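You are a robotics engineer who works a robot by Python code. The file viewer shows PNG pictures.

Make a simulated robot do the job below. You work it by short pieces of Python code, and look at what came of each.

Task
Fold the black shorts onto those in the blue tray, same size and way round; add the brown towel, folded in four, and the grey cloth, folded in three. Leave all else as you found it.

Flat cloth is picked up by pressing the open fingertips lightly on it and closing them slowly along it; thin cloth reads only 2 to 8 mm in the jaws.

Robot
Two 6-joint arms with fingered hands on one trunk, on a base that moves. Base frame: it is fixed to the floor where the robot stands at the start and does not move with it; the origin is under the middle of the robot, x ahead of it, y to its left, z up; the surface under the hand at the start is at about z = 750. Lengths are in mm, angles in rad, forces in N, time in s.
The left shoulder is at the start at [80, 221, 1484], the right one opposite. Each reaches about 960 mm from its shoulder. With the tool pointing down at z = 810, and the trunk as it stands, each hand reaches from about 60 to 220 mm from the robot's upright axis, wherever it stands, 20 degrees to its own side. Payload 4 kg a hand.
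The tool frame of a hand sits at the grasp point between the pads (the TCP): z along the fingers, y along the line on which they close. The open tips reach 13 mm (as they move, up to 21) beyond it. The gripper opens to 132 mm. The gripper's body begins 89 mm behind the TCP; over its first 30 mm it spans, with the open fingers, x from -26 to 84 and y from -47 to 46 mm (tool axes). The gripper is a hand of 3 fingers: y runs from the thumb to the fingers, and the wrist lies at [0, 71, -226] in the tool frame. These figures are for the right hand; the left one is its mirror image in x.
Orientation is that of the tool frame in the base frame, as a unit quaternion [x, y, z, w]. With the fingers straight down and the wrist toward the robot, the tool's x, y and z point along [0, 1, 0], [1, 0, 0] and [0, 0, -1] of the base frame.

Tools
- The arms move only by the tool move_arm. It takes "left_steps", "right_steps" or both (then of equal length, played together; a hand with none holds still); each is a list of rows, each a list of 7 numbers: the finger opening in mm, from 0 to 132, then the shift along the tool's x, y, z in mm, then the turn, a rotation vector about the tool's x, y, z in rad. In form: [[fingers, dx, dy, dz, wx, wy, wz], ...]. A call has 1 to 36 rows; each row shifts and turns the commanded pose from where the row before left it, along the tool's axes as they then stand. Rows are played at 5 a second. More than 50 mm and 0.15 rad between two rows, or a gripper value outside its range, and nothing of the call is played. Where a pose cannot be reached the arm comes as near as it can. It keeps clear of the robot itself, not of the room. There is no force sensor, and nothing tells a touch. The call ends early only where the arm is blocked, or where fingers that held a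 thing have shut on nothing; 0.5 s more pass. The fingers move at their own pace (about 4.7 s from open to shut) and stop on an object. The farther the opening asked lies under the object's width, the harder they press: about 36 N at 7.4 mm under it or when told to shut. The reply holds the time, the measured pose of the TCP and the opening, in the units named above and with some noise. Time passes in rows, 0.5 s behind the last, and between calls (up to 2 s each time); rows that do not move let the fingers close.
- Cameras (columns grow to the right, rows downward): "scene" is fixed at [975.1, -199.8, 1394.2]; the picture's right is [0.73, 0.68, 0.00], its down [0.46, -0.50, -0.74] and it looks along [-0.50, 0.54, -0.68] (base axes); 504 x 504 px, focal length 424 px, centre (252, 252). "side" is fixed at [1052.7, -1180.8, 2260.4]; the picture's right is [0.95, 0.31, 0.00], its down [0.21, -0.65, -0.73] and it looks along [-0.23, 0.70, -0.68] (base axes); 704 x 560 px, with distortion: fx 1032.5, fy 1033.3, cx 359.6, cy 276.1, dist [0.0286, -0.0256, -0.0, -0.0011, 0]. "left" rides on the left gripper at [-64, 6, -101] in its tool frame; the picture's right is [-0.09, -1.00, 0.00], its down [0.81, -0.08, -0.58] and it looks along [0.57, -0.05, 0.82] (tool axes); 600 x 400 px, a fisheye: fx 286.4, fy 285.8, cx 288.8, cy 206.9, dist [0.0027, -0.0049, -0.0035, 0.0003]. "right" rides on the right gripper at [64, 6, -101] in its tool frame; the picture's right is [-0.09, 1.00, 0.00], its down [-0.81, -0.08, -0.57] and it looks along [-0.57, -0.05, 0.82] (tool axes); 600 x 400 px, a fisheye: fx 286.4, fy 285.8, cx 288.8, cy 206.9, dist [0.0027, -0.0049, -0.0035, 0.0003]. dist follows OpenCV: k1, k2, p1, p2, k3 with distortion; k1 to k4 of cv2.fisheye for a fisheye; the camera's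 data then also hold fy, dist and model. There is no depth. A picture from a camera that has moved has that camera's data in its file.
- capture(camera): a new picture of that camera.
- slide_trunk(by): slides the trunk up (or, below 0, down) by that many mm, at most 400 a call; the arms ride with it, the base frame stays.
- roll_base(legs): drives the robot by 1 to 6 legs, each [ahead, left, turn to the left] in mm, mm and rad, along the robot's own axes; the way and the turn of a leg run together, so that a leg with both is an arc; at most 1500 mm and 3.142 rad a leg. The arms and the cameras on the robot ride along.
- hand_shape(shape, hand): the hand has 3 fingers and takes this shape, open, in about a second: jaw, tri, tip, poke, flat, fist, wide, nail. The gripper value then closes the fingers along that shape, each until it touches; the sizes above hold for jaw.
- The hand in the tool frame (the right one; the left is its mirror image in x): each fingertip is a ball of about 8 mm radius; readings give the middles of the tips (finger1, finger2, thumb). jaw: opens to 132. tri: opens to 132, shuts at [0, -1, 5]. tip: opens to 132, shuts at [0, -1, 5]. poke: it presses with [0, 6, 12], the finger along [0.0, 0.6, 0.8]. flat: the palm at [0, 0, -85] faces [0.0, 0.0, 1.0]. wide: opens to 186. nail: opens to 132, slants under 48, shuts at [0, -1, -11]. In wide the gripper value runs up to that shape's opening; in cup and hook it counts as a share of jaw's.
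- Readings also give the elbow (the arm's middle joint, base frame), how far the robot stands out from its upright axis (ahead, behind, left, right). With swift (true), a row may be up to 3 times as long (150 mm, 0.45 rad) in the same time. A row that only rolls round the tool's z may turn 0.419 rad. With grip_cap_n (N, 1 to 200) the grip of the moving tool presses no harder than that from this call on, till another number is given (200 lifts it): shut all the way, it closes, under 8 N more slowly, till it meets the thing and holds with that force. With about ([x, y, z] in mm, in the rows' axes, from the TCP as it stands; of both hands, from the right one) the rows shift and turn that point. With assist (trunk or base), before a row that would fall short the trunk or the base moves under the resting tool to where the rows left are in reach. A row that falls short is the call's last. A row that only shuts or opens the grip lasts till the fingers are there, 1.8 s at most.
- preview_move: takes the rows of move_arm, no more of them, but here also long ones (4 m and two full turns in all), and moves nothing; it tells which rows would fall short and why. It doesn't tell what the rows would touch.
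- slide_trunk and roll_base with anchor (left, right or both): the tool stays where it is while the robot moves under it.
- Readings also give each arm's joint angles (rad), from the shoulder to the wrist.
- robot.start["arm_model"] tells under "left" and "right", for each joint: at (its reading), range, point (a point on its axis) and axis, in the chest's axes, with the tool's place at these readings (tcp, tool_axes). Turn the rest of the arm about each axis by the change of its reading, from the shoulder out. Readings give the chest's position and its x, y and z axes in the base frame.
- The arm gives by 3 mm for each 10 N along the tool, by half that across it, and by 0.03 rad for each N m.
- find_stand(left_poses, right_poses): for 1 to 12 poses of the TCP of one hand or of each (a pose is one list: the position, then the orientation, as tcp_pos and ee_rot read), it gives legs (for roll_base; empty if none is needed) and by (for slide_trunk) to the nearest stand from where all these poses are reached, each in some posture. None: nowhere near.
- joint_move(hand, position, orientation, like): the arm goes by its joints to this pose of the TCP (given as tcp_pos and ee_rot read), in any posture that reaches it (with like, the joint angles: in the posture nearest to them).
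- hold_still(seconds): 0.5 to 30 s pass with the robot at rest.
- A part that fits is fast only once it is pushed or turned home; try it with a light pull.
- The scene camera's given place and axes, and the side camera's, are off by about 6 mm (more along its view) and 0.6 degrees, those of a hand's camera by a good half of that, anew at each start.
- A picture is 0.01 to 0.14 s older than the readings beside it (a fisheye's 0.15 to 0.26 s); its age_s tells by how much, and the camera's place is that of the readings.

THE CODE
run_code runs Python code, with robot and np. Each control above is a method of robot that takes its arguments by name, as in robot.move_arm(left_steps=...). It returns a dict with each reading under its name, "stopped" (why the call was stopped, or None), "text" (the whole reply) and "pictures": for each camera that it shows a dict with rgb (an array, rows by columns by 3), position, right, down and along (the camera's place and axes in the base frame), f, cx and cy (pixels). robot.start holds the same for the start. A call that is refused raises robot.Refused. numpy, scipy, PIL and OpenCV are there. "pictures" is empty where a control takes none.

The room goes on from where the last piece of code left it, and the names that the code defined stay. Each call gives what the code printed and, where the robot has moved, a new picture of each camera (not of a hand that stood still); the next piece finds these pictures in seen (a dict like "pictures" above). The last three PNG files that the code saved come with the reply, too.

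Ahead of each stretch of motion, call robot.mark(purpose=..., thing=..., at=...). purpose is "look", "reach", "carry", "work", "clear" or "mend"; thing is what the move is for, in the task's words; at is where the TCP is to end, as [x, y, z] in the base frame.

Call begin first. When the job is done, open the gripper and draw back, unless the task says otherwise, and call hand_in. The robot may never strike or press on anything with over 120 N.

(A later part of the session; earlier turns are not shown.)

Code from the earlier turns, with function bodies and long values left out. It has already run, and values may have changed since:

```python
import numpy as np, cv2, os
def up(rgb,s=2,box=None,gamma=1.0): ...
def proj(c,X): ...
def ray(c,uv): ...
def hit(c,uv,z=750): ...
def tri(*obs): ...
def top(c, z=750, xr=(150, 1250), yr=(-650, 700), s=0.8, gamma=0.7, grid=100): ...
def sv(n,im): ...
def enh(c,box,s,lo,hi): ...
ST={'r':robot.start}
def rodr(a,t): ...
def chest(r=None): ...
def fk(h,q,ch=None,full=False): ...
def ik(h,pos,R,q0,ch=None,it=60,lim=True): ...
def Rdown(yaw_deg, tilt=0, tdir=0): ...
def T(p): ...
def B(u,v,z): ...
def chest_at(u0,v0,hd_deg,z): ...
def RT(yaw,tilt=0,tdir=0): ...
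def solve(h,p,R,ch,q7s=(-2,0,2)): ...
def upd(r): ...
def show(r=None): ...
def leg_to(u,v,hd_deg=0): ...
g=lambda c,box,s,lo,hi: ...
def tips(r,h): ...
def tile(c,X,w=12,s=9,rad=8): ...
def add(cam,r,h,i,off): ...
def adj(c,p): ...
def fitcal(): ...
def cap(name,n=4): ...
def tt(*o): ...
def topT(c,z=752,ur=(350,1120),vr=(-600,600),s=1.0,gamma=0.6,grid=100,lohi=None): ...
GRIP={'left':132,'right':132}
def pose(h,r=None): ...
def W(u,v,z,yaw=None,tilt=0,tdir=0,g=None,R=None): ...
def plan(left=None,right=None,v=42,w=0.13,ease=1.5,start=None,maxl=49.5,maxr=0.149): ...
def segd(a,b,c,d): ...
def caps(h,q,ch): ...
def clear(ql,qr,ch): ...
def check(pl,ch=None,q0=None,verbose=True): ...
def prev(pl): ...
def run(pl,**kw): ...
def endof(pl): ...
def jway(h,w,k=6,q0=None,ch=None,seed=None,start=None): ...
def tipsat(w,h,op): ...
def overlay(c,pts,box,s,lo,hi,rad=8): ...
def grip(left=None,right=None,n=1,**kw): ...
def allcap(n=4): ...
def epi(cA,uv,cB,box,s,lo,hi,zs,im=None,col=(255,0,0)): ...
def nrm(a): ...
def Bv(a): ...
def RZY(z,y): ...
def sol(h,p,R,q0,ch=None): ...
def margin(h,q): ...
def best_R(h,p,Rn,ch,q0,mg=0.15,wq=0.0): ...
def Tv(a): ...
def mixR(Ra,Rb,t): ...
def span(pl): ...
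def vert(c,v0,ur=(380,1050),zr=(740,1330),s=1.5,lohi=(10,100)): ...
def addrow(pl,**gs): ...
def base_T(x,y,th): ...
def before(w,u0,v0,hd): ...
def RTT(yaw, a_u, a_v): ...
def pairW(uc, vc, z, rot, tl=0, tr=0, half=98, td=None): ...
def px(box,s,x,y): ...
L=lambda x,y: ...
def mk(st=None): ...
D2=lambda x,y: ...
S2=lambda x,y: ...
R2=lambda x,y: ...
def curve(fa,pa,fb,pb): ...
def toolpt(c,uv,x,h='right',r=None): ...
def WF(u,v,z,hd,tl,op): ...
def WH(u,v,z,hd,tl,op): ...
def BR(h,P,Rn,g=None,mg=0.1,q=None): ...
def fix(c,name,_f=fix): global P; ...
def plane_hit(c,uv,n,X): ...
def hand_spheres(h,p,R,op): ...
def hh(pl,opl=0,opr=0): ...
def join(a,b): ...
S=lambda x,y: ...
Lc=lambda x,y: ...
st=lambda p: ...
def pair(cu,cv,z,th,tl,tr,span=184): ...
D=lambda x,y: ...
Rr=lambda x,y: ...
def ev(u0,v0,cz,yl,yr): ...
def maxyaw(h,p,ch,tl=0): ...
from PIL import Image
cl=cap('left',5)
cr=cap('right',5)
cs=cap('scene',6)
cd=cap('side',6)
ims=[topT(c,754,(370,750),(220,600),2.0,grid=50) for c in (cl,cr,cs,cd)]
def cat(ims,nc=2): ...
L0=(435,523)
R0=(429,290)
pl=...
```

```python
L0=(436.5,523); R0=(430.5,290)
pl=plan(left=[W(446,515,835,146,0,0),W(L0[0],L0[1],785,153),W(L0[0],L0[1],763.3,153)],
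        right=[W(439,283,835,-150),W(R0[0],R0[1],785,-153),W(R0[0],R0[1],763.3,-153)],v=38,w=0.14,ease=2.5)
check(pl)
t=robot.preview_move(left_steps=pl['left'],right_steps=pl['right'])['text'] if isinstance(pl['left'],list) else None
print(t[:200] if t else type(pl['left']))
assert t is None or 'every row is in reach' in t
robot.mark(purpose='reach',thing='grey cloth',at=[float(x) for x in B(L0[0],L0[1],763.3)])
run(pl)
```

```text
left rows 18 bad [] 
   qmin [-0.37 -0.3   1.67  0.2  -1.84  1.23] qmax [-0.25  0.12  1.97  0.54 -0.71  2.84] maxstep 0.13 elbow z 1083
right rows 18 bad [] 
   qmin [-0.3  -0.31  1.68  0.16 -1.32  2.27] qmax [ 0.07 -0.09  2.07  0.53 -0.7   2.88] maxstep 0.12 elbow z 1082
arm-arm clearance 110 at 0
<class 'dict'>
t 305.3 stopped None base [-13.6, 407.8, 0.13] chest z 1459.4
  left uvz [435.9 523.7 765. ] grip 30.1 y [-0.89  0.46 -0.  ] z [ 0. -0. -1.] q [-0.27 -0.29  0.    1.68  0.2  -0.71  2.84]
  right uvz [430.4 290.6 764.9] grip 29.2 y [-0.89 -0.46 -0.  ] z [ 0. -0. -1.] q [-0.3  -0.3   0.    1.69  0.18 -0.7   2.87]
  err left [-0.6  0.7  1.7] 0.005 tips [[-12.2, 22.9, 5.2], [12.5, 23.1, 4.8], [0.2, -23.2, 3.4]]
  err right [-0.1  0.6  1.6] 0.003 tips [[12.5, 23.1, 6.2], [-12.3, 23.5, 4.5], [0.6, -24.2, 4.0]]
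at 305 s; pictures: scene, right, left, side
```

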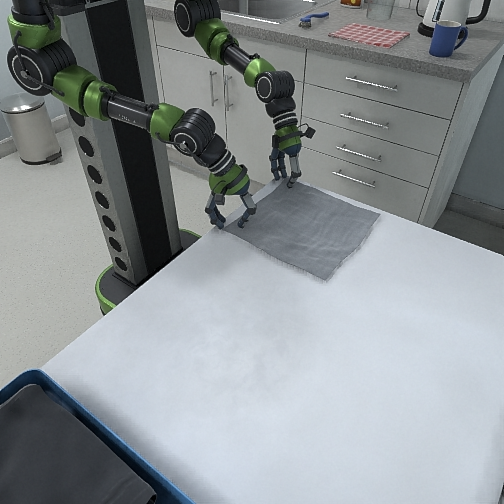

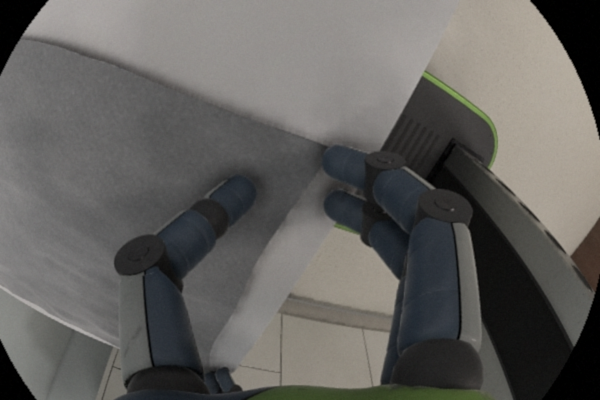

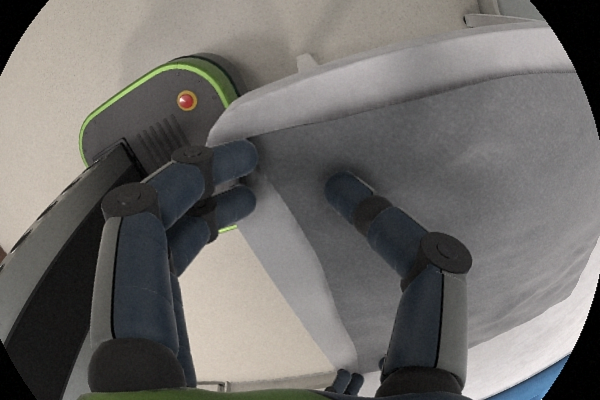

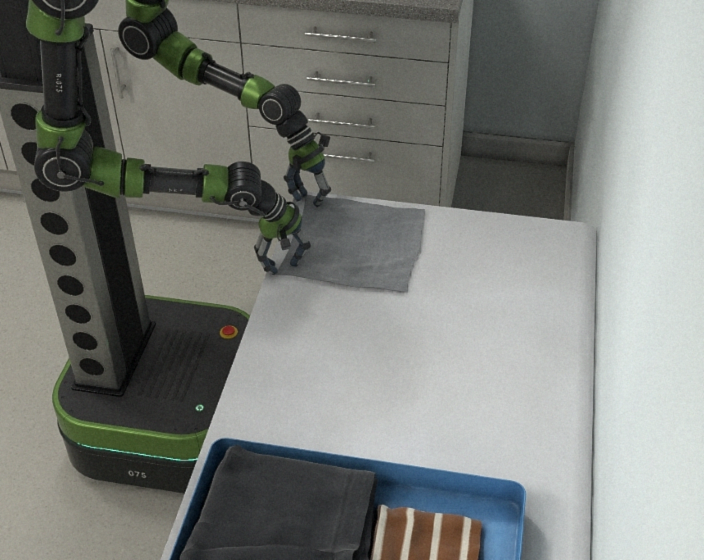

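```python
def shiftrows(h,d,n,g):
    from scipy.spatial.transform import Rotation as Rot_
    Rm=Rot_.from_quat(ST['r'][h+'_ee_rot']).as_matrix()
    db=np.array(B(*d))-np.array(B(0,0,0))
    dl=Rm.T@db/n
    return [[float(g)]+[float(x) for x in dl]+[0.,0.,0.] for _ in range(n)]
ls=shiftrows('left',(0,-4.5,0),5,0)+[[0,0,0,0,0,0,0]]
rs=shiftrows('right',(0,4.5,0),5,0)+[[0,0,0,0,0,0,0]]
print(ls[0],rs[0])
r=robot.move_arm(left_steps=ls,right_steps=rs); upd(r); GRIP['left']=0;GRIP['right']=0
show(); print(r['left_fingertips'],r['right_fingertips'])
```

```text
[0.0, 0.800207038989063, -0.4119078915047031, 0.0007639820062857476, 0.0, 0.0, 0.0] [0.0, -0.8010527315653782, -0.4102602091129097, -0.0010402260704761184, 0.0, 0.0, 0.0]
t 308.4 stopped None base [-13.5, 407.8, 0.13] chest z 1459.3
  left uvz [436.2 519.3 764.6] grip 0.0 y [-0.89  0.46 -0.  ] z [ 0. -0. -1.] q [-0.29 -0.29  0.    1.68  0.18 -0.7   2.86]
  right uvz [430.7 295.1 765.2] grip 0.0 y [-0.89 -0.46 -0.  ] z [ 0. -0. -1.] q [-0.31 -0.3   0.    1.69  0.16 -0.7   2.89]
[[-12.3, 1.2, 4.2], [12.8, -1.2, 2.5], [-0.8, -9.3, 2.3]] [[11.7, 2.8, 4.3], [-11.6, 3.8, 5.0], [-0.6, -8.5, 3.8]]
at 308 s; pictures: scene, right, left, side
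```

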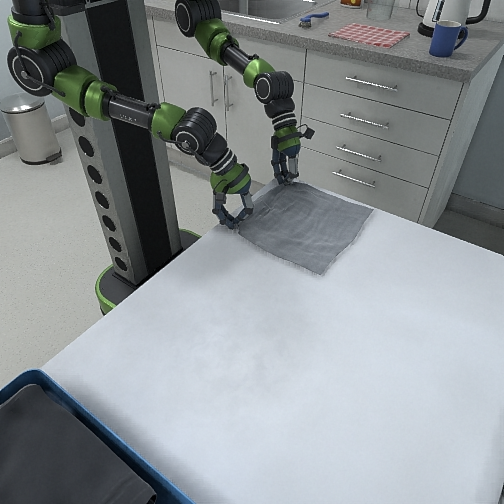

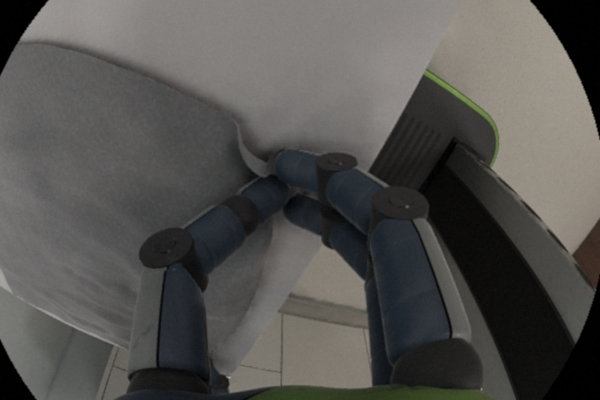

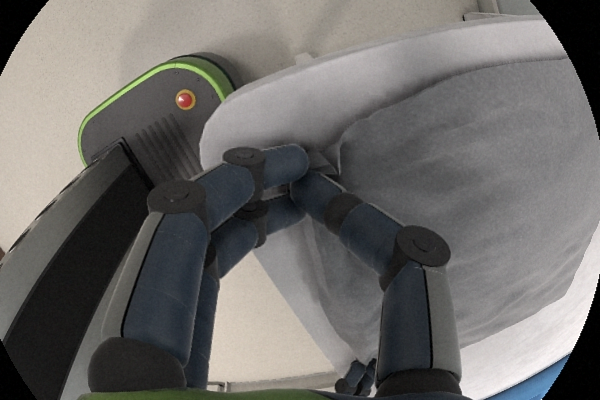

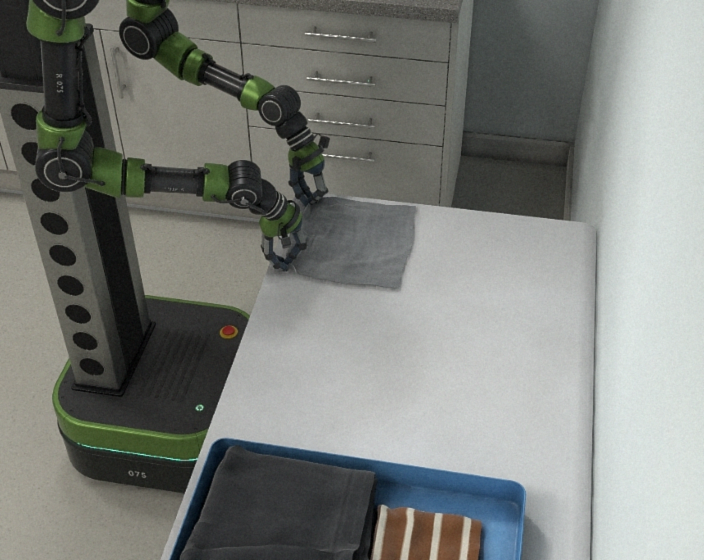

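```python
cl=cap('left',5); cr=cap('right',5); cs=cap('scene',6); cd=cap('side',6)
ims=[topT(c,754,(370,750),(220,600),2.0,grid=50) for c in (cl,cr,cs,cd)]
sv('top.png',cat(ims))
sv('z.png',np.concatenate([np.array(enh(cl,(220,100,400,260),4,10,170)),np.array(enh(cr,(190,100,370,260),4,10,170))],1))
```

```text
at 309 s; pictures: top.png, z.png
```

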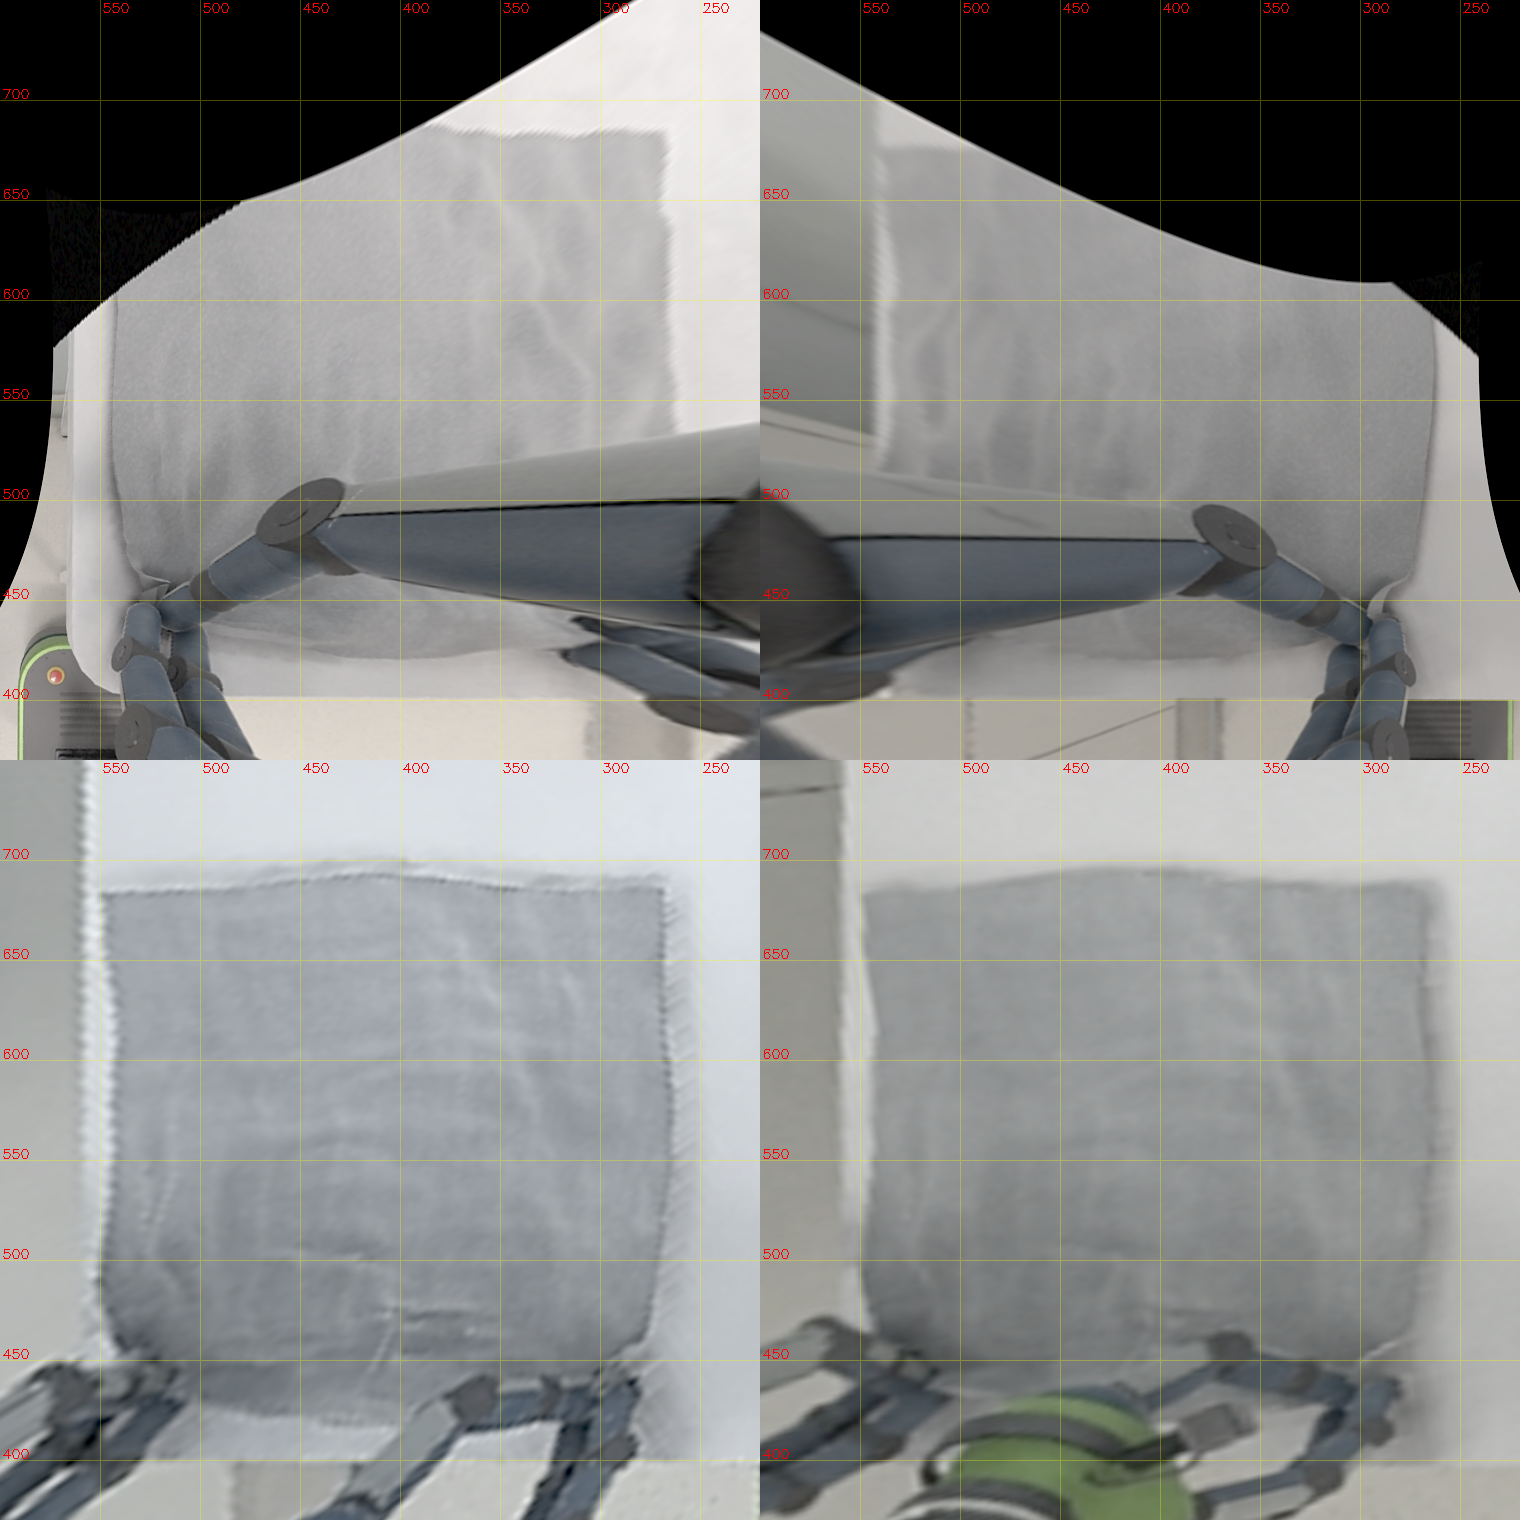

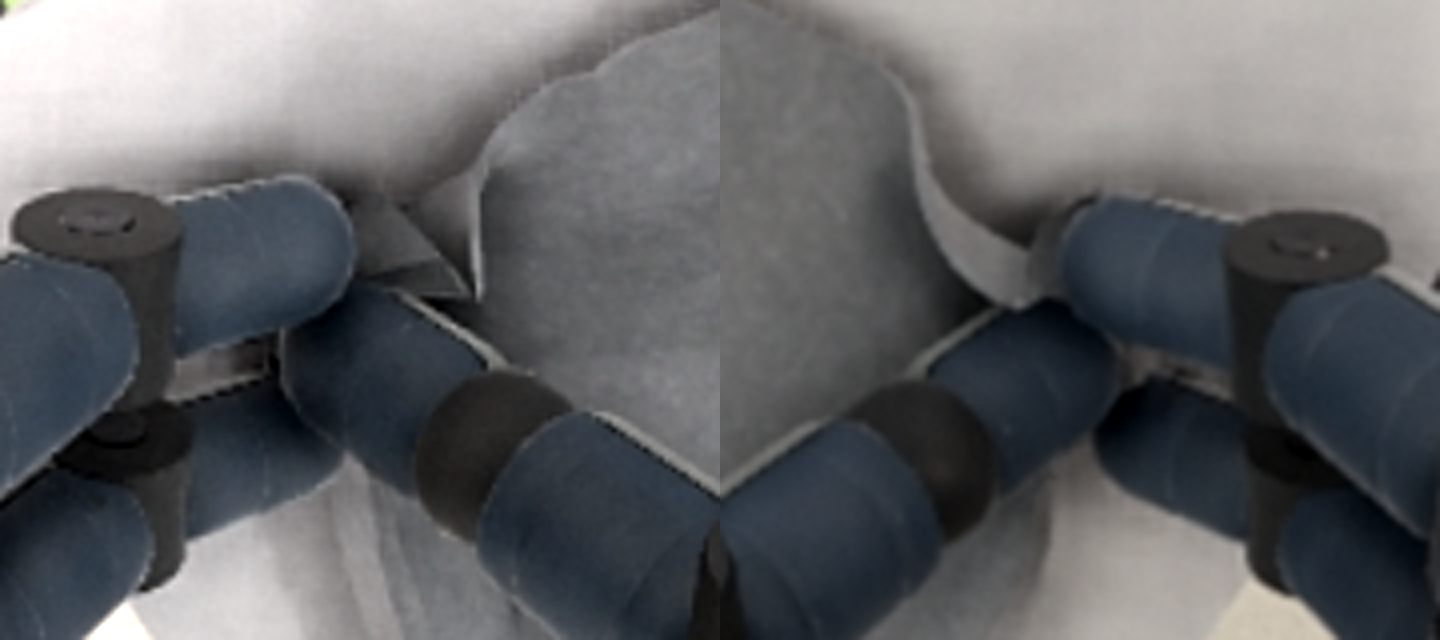

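```python
pl=plan(left=[W(440,520,785,153),W(460,522,814,153),W(492,523,828,154)],
        right=[W(435,294.5,785,-153),W(457,292,814,-153),W(491,291,828,-154)],v=22,w=0.1,ease=1.5)
check(pl,verbose=True)
t=robot.preview_move(left_steps=pl['left']['rows'] if isinstance(pl['left'],dict) and 'rows' in pl['left'] else None,right_steps=pl['right']['rows'])['text'] if 'rows' in pl['left'] else str(pl['left'].keys())
print(t[:150])
```

```text
left rows 6 bad [] 
   qmin [-0.28 -0.28  1.67  0.18 -0.92  2.84] qmax [-0.22 -0.17  1.79  0.2  -0.71  2.86] maxstep 0.06 elbow z 1084
right rows 6 bad [] 
   qmin [-0.32 -0.29  1.68  0.15 -0.91  2.88] qmax [-0.25 -0.17  1.79  0.17 -0.71  2.9 ] maxstep 0.06 elbow z 1083
arm-arm clearance 134 at 0
every row is in reach
left fingertips at the last pose, as now bent (base frame): [[421.0, 595.0, 823.0], [415.0, 572.0, 824.0], [427.0, 581.0, 825.0]
at 309 s; pictures: scene, side
```

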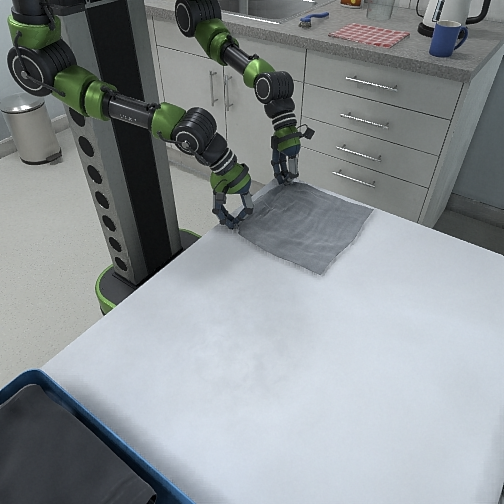

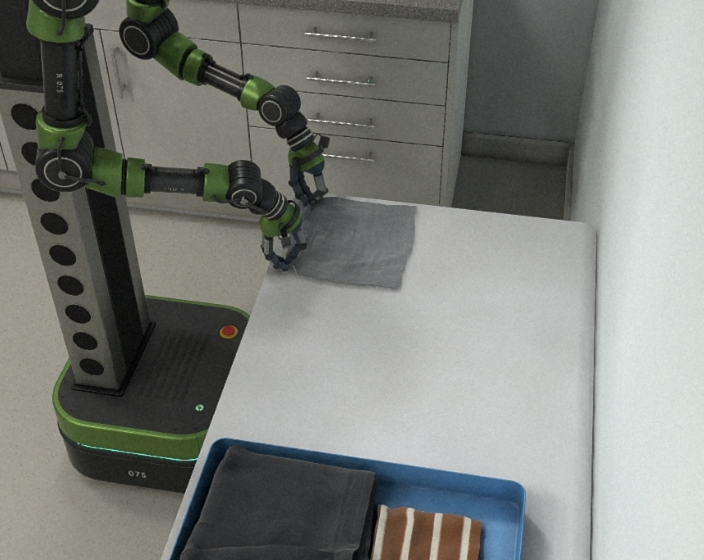

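```python
robot.mark(purpose='work',thing='grey cloth',at=[float(x) for x in B(560,523,775)])
run(pl)
```

```text
t 310.1 stopped None base [-13.6, 407.8, 0.13] chest z 1459.3
  left uvz [492.1 521.7 827. ] grip 0.0 y [-0.9   0.44  0.  ] z [-0. -0. -1.] q [-0.23 -0.18  0.    1.78  0.18 -0.92  2.87]
  right uvz [491.3 291.6 826.9] grip 0.0 y [-0.9  -0.44  0.  ] z [-0.  0. -1.] q [-0.25 -0.18  0.    1.77  0.18 -0.91  2.87]
  err left [ 0.1 -1.3 -1. ] 0.007 tips [[-12.3, 1.2, 4.2], [12.1, -1.2, 4.0], [0.3, -8.6, 2.6]]
  err right [ 0.3  0.6 -1.1] 0.005 tips [[11.7, 2.8, 4.3], [-11.6, 3.8, 5.0], [-0.6, -8.5, 3.8]]
at 310 s; pictures: scene, right, left, side
```

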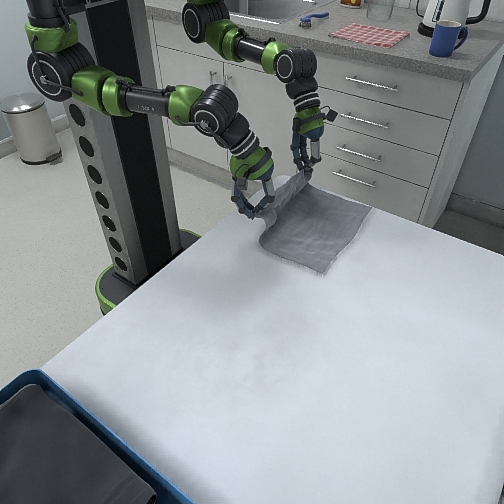

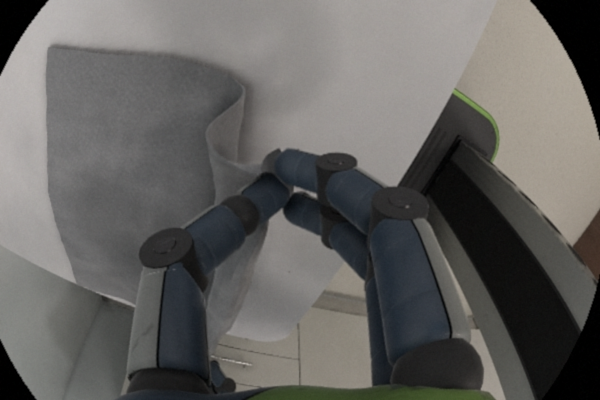

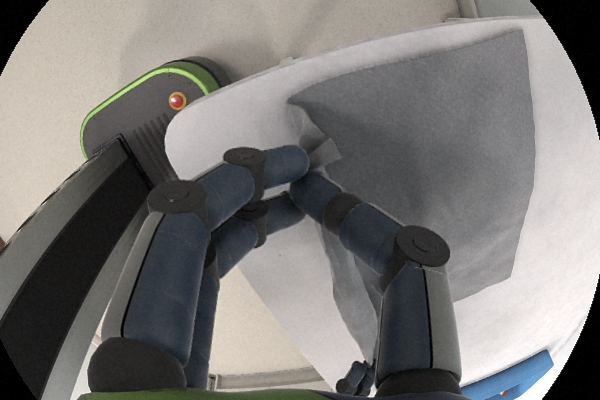

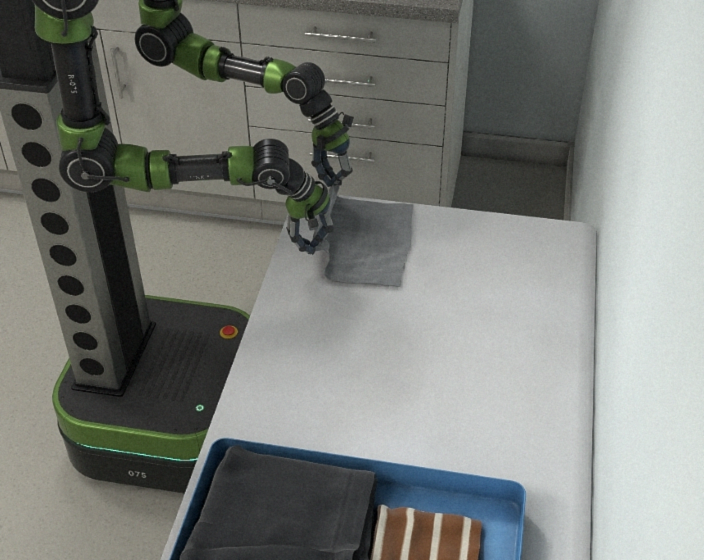

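```python
cl=cap('left',5); cr=cap('right',5); cs=cap('scene',6); cd=cap('side',6)
ims=[topT(c,754,(370,750),(220,600),2.0,grid=50) for c in (cl,cr,cs,cd)]
sv('top.png',cat(ims))
sv('z.png',np.concatenate([np.array(enh(cl,(240,70,440,390),3,10,190)),np.array(enh(cr,(150,60,350,380),3,10,170))],1))
sv('z2.png',np.concatenate([np.array(enh(cs,(220,140,380,290),5,20,220)),np.array(enh(cd,(275,150,435,300),5,20,220))],1))
```

```text
at 310 s; pictures: top.png, z.png, z2.png
```

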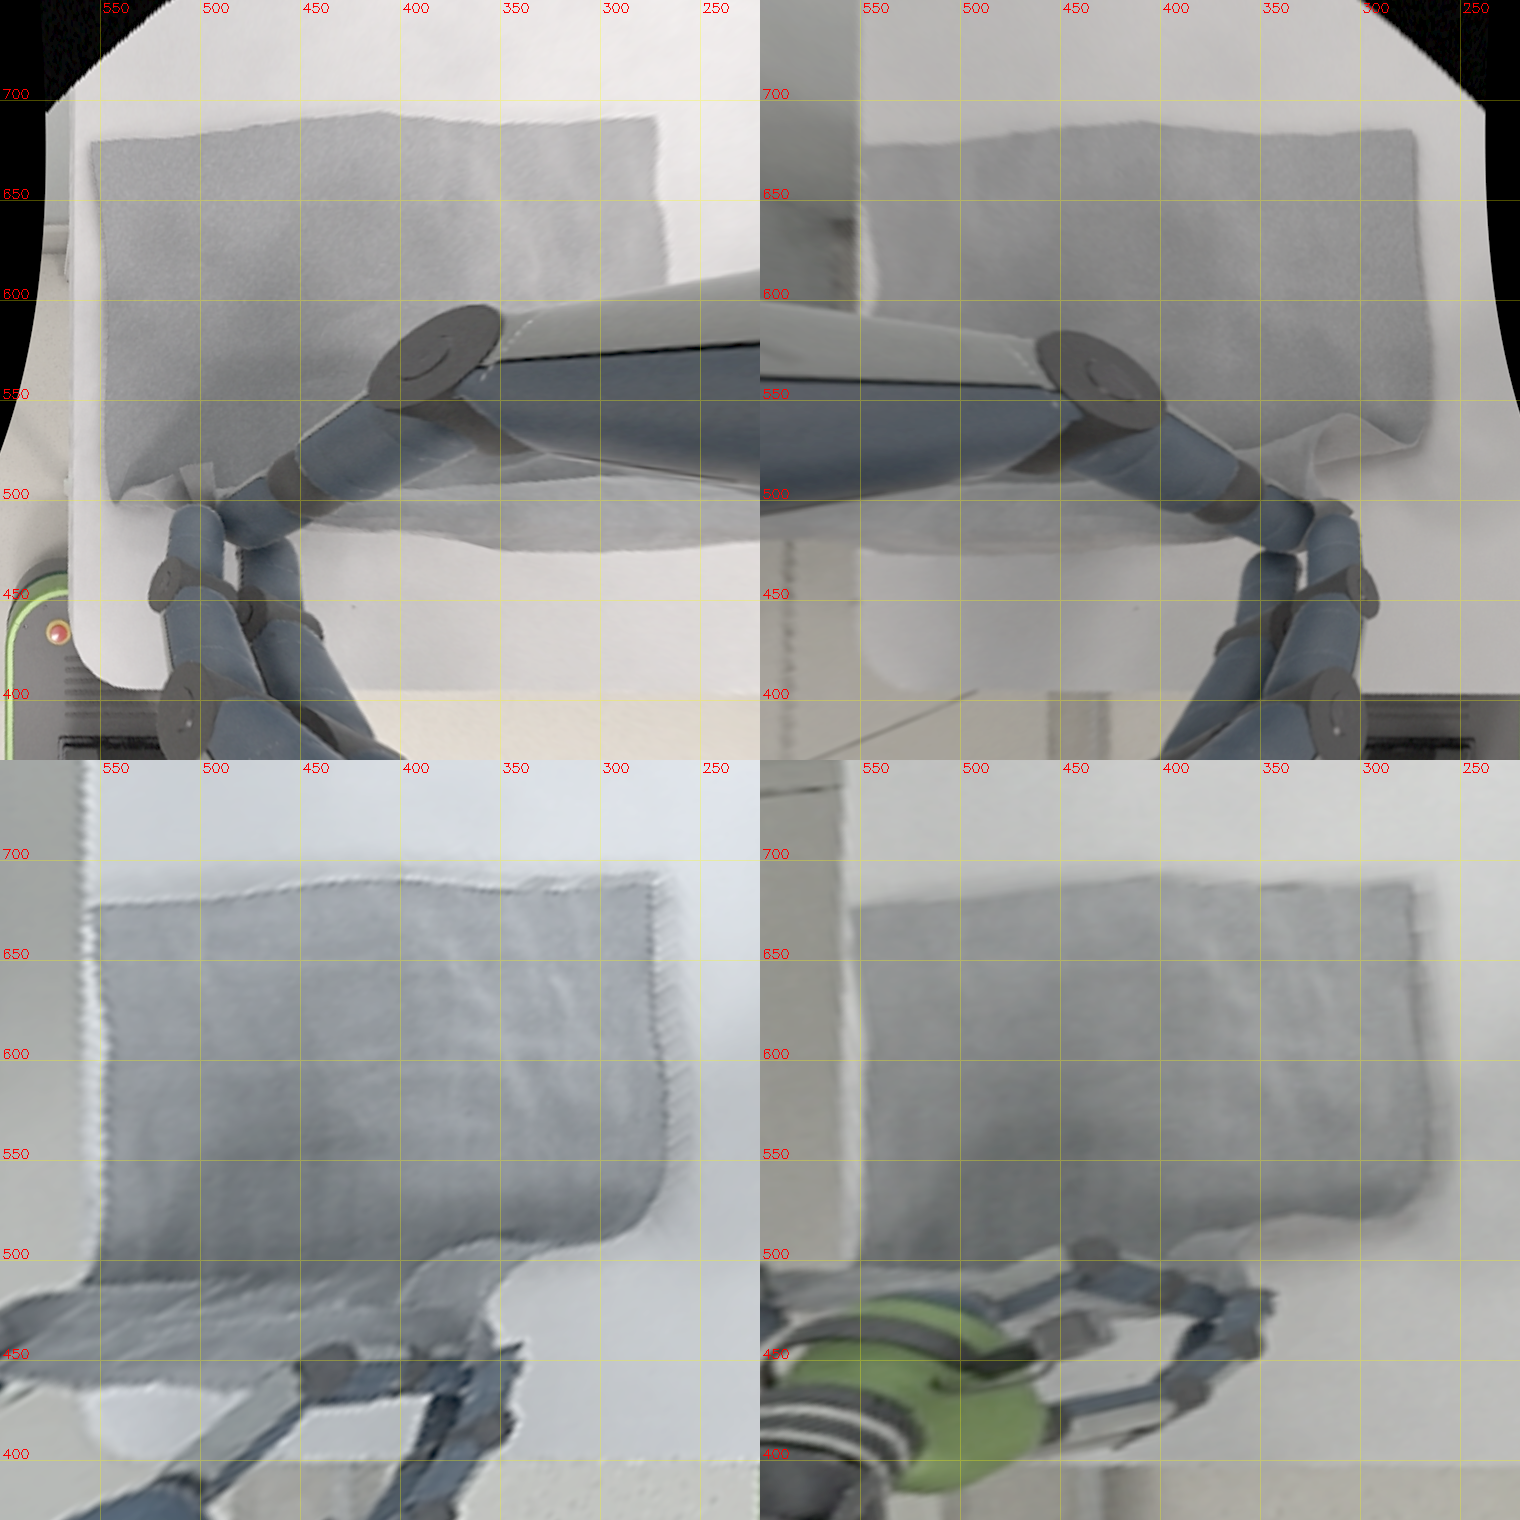

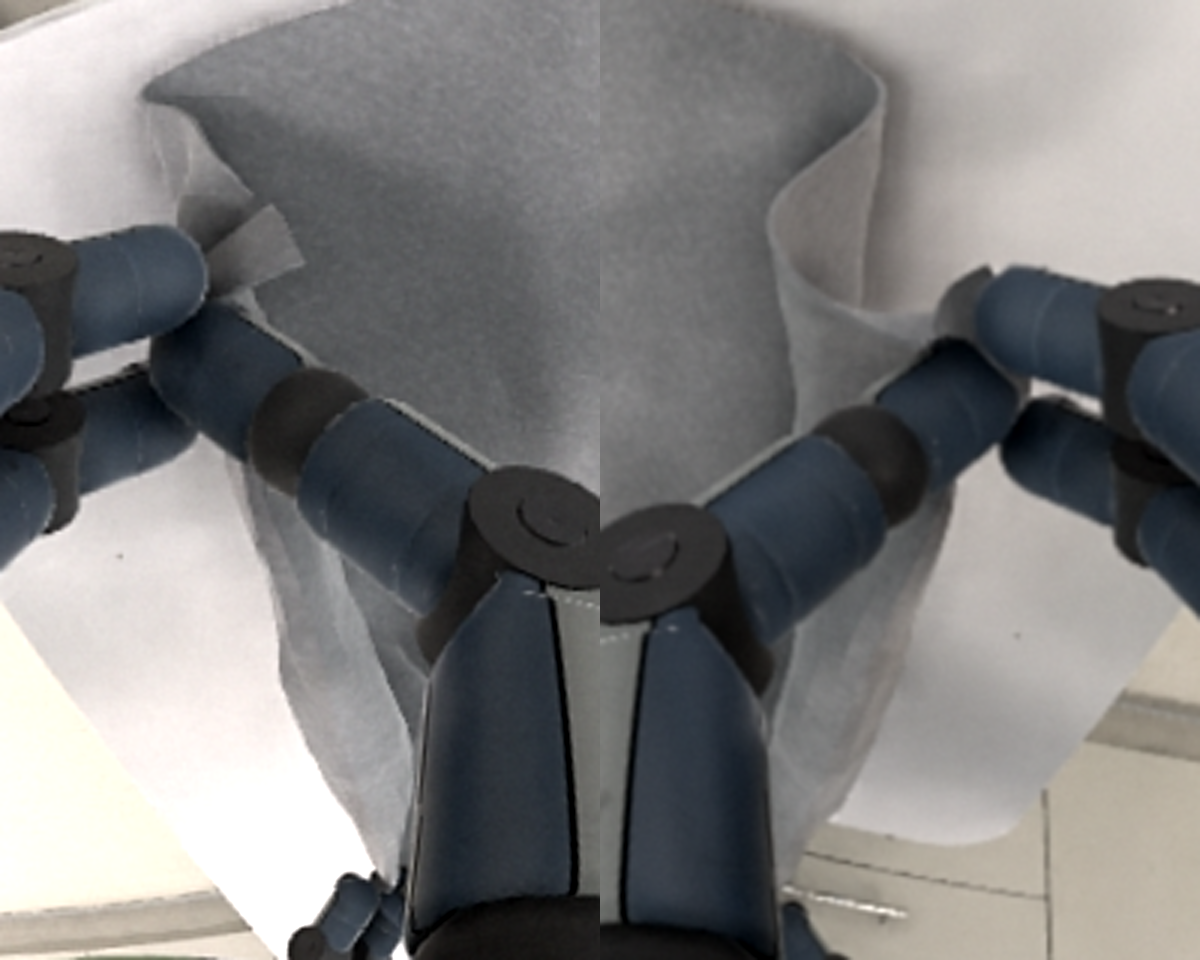

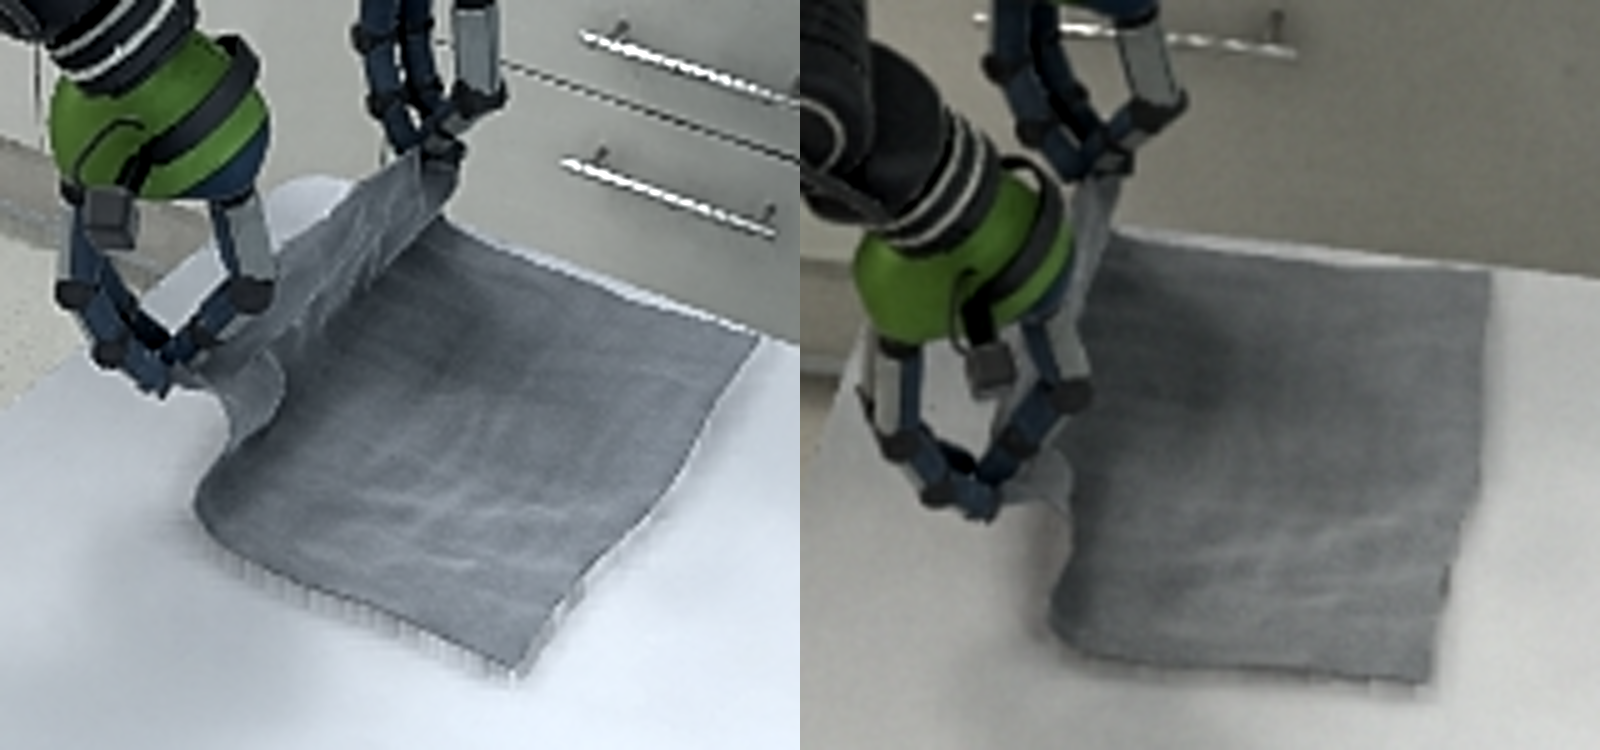

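```python
def WB(h,u,v,z,yaw,tl,td=180,g=None,mg=0.08):
    return BR(h,(u,v,z),RT(yaw if h=='left' else -yaw,tl,td),g=g,mg=mg)
pl=plan(left=[WB('left',517,524,844,156,8),WB('left',548,525,835,158,18),WB('left',567,525,809,160,25),WB('left',573,525,790,160,25)],
        right=[WB('right',521,291,844,156,8),WB('right',555,291,835,158,18),WB('right',575,291,809,160,25),WB('right',581,291,790,160,25)],v=20,w=0.09,ease=1.5)
check(pl)
def pv(pl):
    t=robot.preview_move(**{h+'_steps':pl[h]['rows'] for h in pl})['text']; print(t[:400]); return 'every row is in reach' in t
pv(pl)
print(pl['left'].keys())
s_=st(pl); print(s_)
```

```text
left rows 8 bad [] 
   qmin [-0.22 -0.17  1.1   0.19 -1.23  2.86] qmax [-0.15  0.31  1.76  0.22 -0.92  2.92] maxstep 0.14 elbow z 1083
right rows 8 bad [] 
   qmin [-0.25 -0.17  1.1   0.17 -1.2   2.87] qmax [-0.17  0.32  1.76  0.22 -0.91  2.92] maxstep 0.16 elbow z 1083
arm-arm clearance 141 at 0
every row is in reach
left fingertips at the last pose, as now bent (base frame): [[498.0, 609.0, 785.0], [495.0, 586.0, 788.0], [504.0, 596.0, 785.0]]
right fingertips at the last pose, as now bent (base frame): [[539.0, 352.0, 784.0], [527.0, 372.0, 788.0], [543.0, 368.0, 783.0]]
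dict_keys(['rows', 'P', 'R'])
{'left': (array([497.49062609, 597.04026409, 790.        ]), array([[-0.19352056, -0.90346367, -0.38249599],
       [-0.97084437,  0.23255861, -0.05811803],
       [ 0.14146027,  0.36009705, -0.92212749]])), 'right': (array([536.77125908, 366.22208485, 790.        ]), array([[ 0.45361348, -0.81858086, -0.35236371],
       [-0.88032141, -0.47315097, -0.03409355],
       [-0.13881291,  0.32565861, -0.93524192]]))}
at 310 s; pictures: scene, side
```

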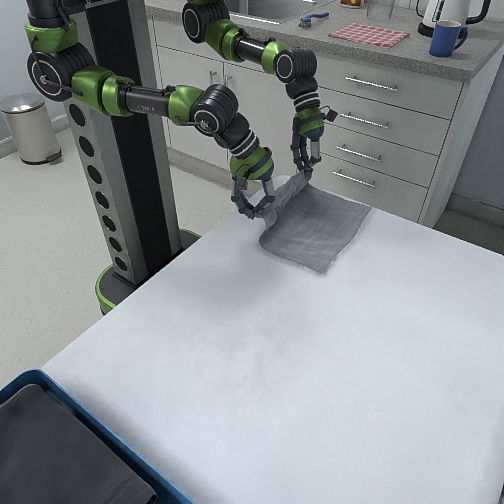

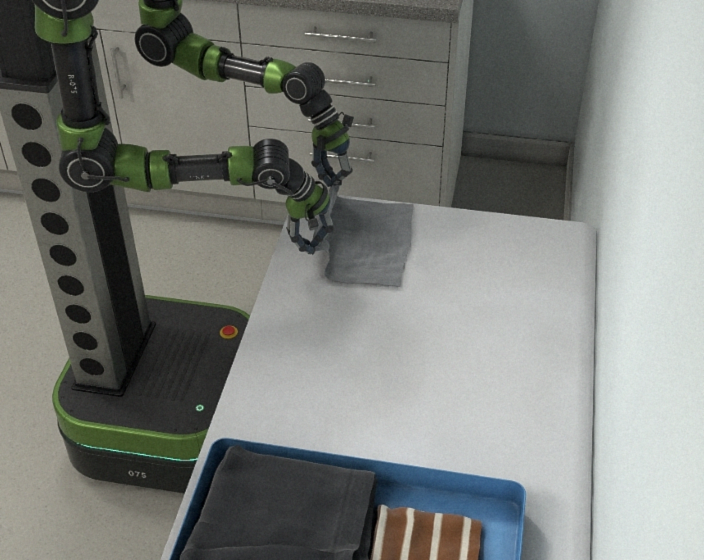

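```python
run(pl)
cl=cap('left',5); cr=cap('right',5); cs=cap('scene',6); cd=cap('side',6)
ims=[topT(c,756,(400,750),(220,600),2.0,grid=50) for c in (cl,cr,cs,cd)]
sv('top.png',cat(ims))
sv('z2.png',np.concatenate([np.array(enh(cs,(235,150,395,300),5,20,220)),np.array(enh(cd,(295,160,455,310),5,20,220))],1))
```

```text
t 312.2 stopped None base [-13.6, 407.8, 0.13] chest z 1459.3
  left uvz [573.3 524.3 791.1] grip 0.0 y [-0.86  0.35  0.36] z [-0.39 -0.01 -0.92] q [-0.15  0.3   0.    1.14  0.21 -1.13  2.93]
  right uvz [580.7 292.  790.7] grip 0.0 y [-0.87 -0.36  0.33] z [-0.36  0.02 -0.93] q [-0.17  0.3   0.    1.13  0.22 -1.1   2.92]
  err left [ 0.3 -0.7  1.1] 0.002 tips [[-12.3, 1.2, 4.2], [12.1, -0.8, 2.6], [0.6, -9.6, 1.9]]
  err right [-0.3  1.   0.7] 0.004 tips [[11.7, 2.8, 4.3], [-12.3, 2.9, 4.6], [-0.6, -8.5, 3.8]]
at 312 s; pictures: scene, right, left, side, top.png, z2.png
```

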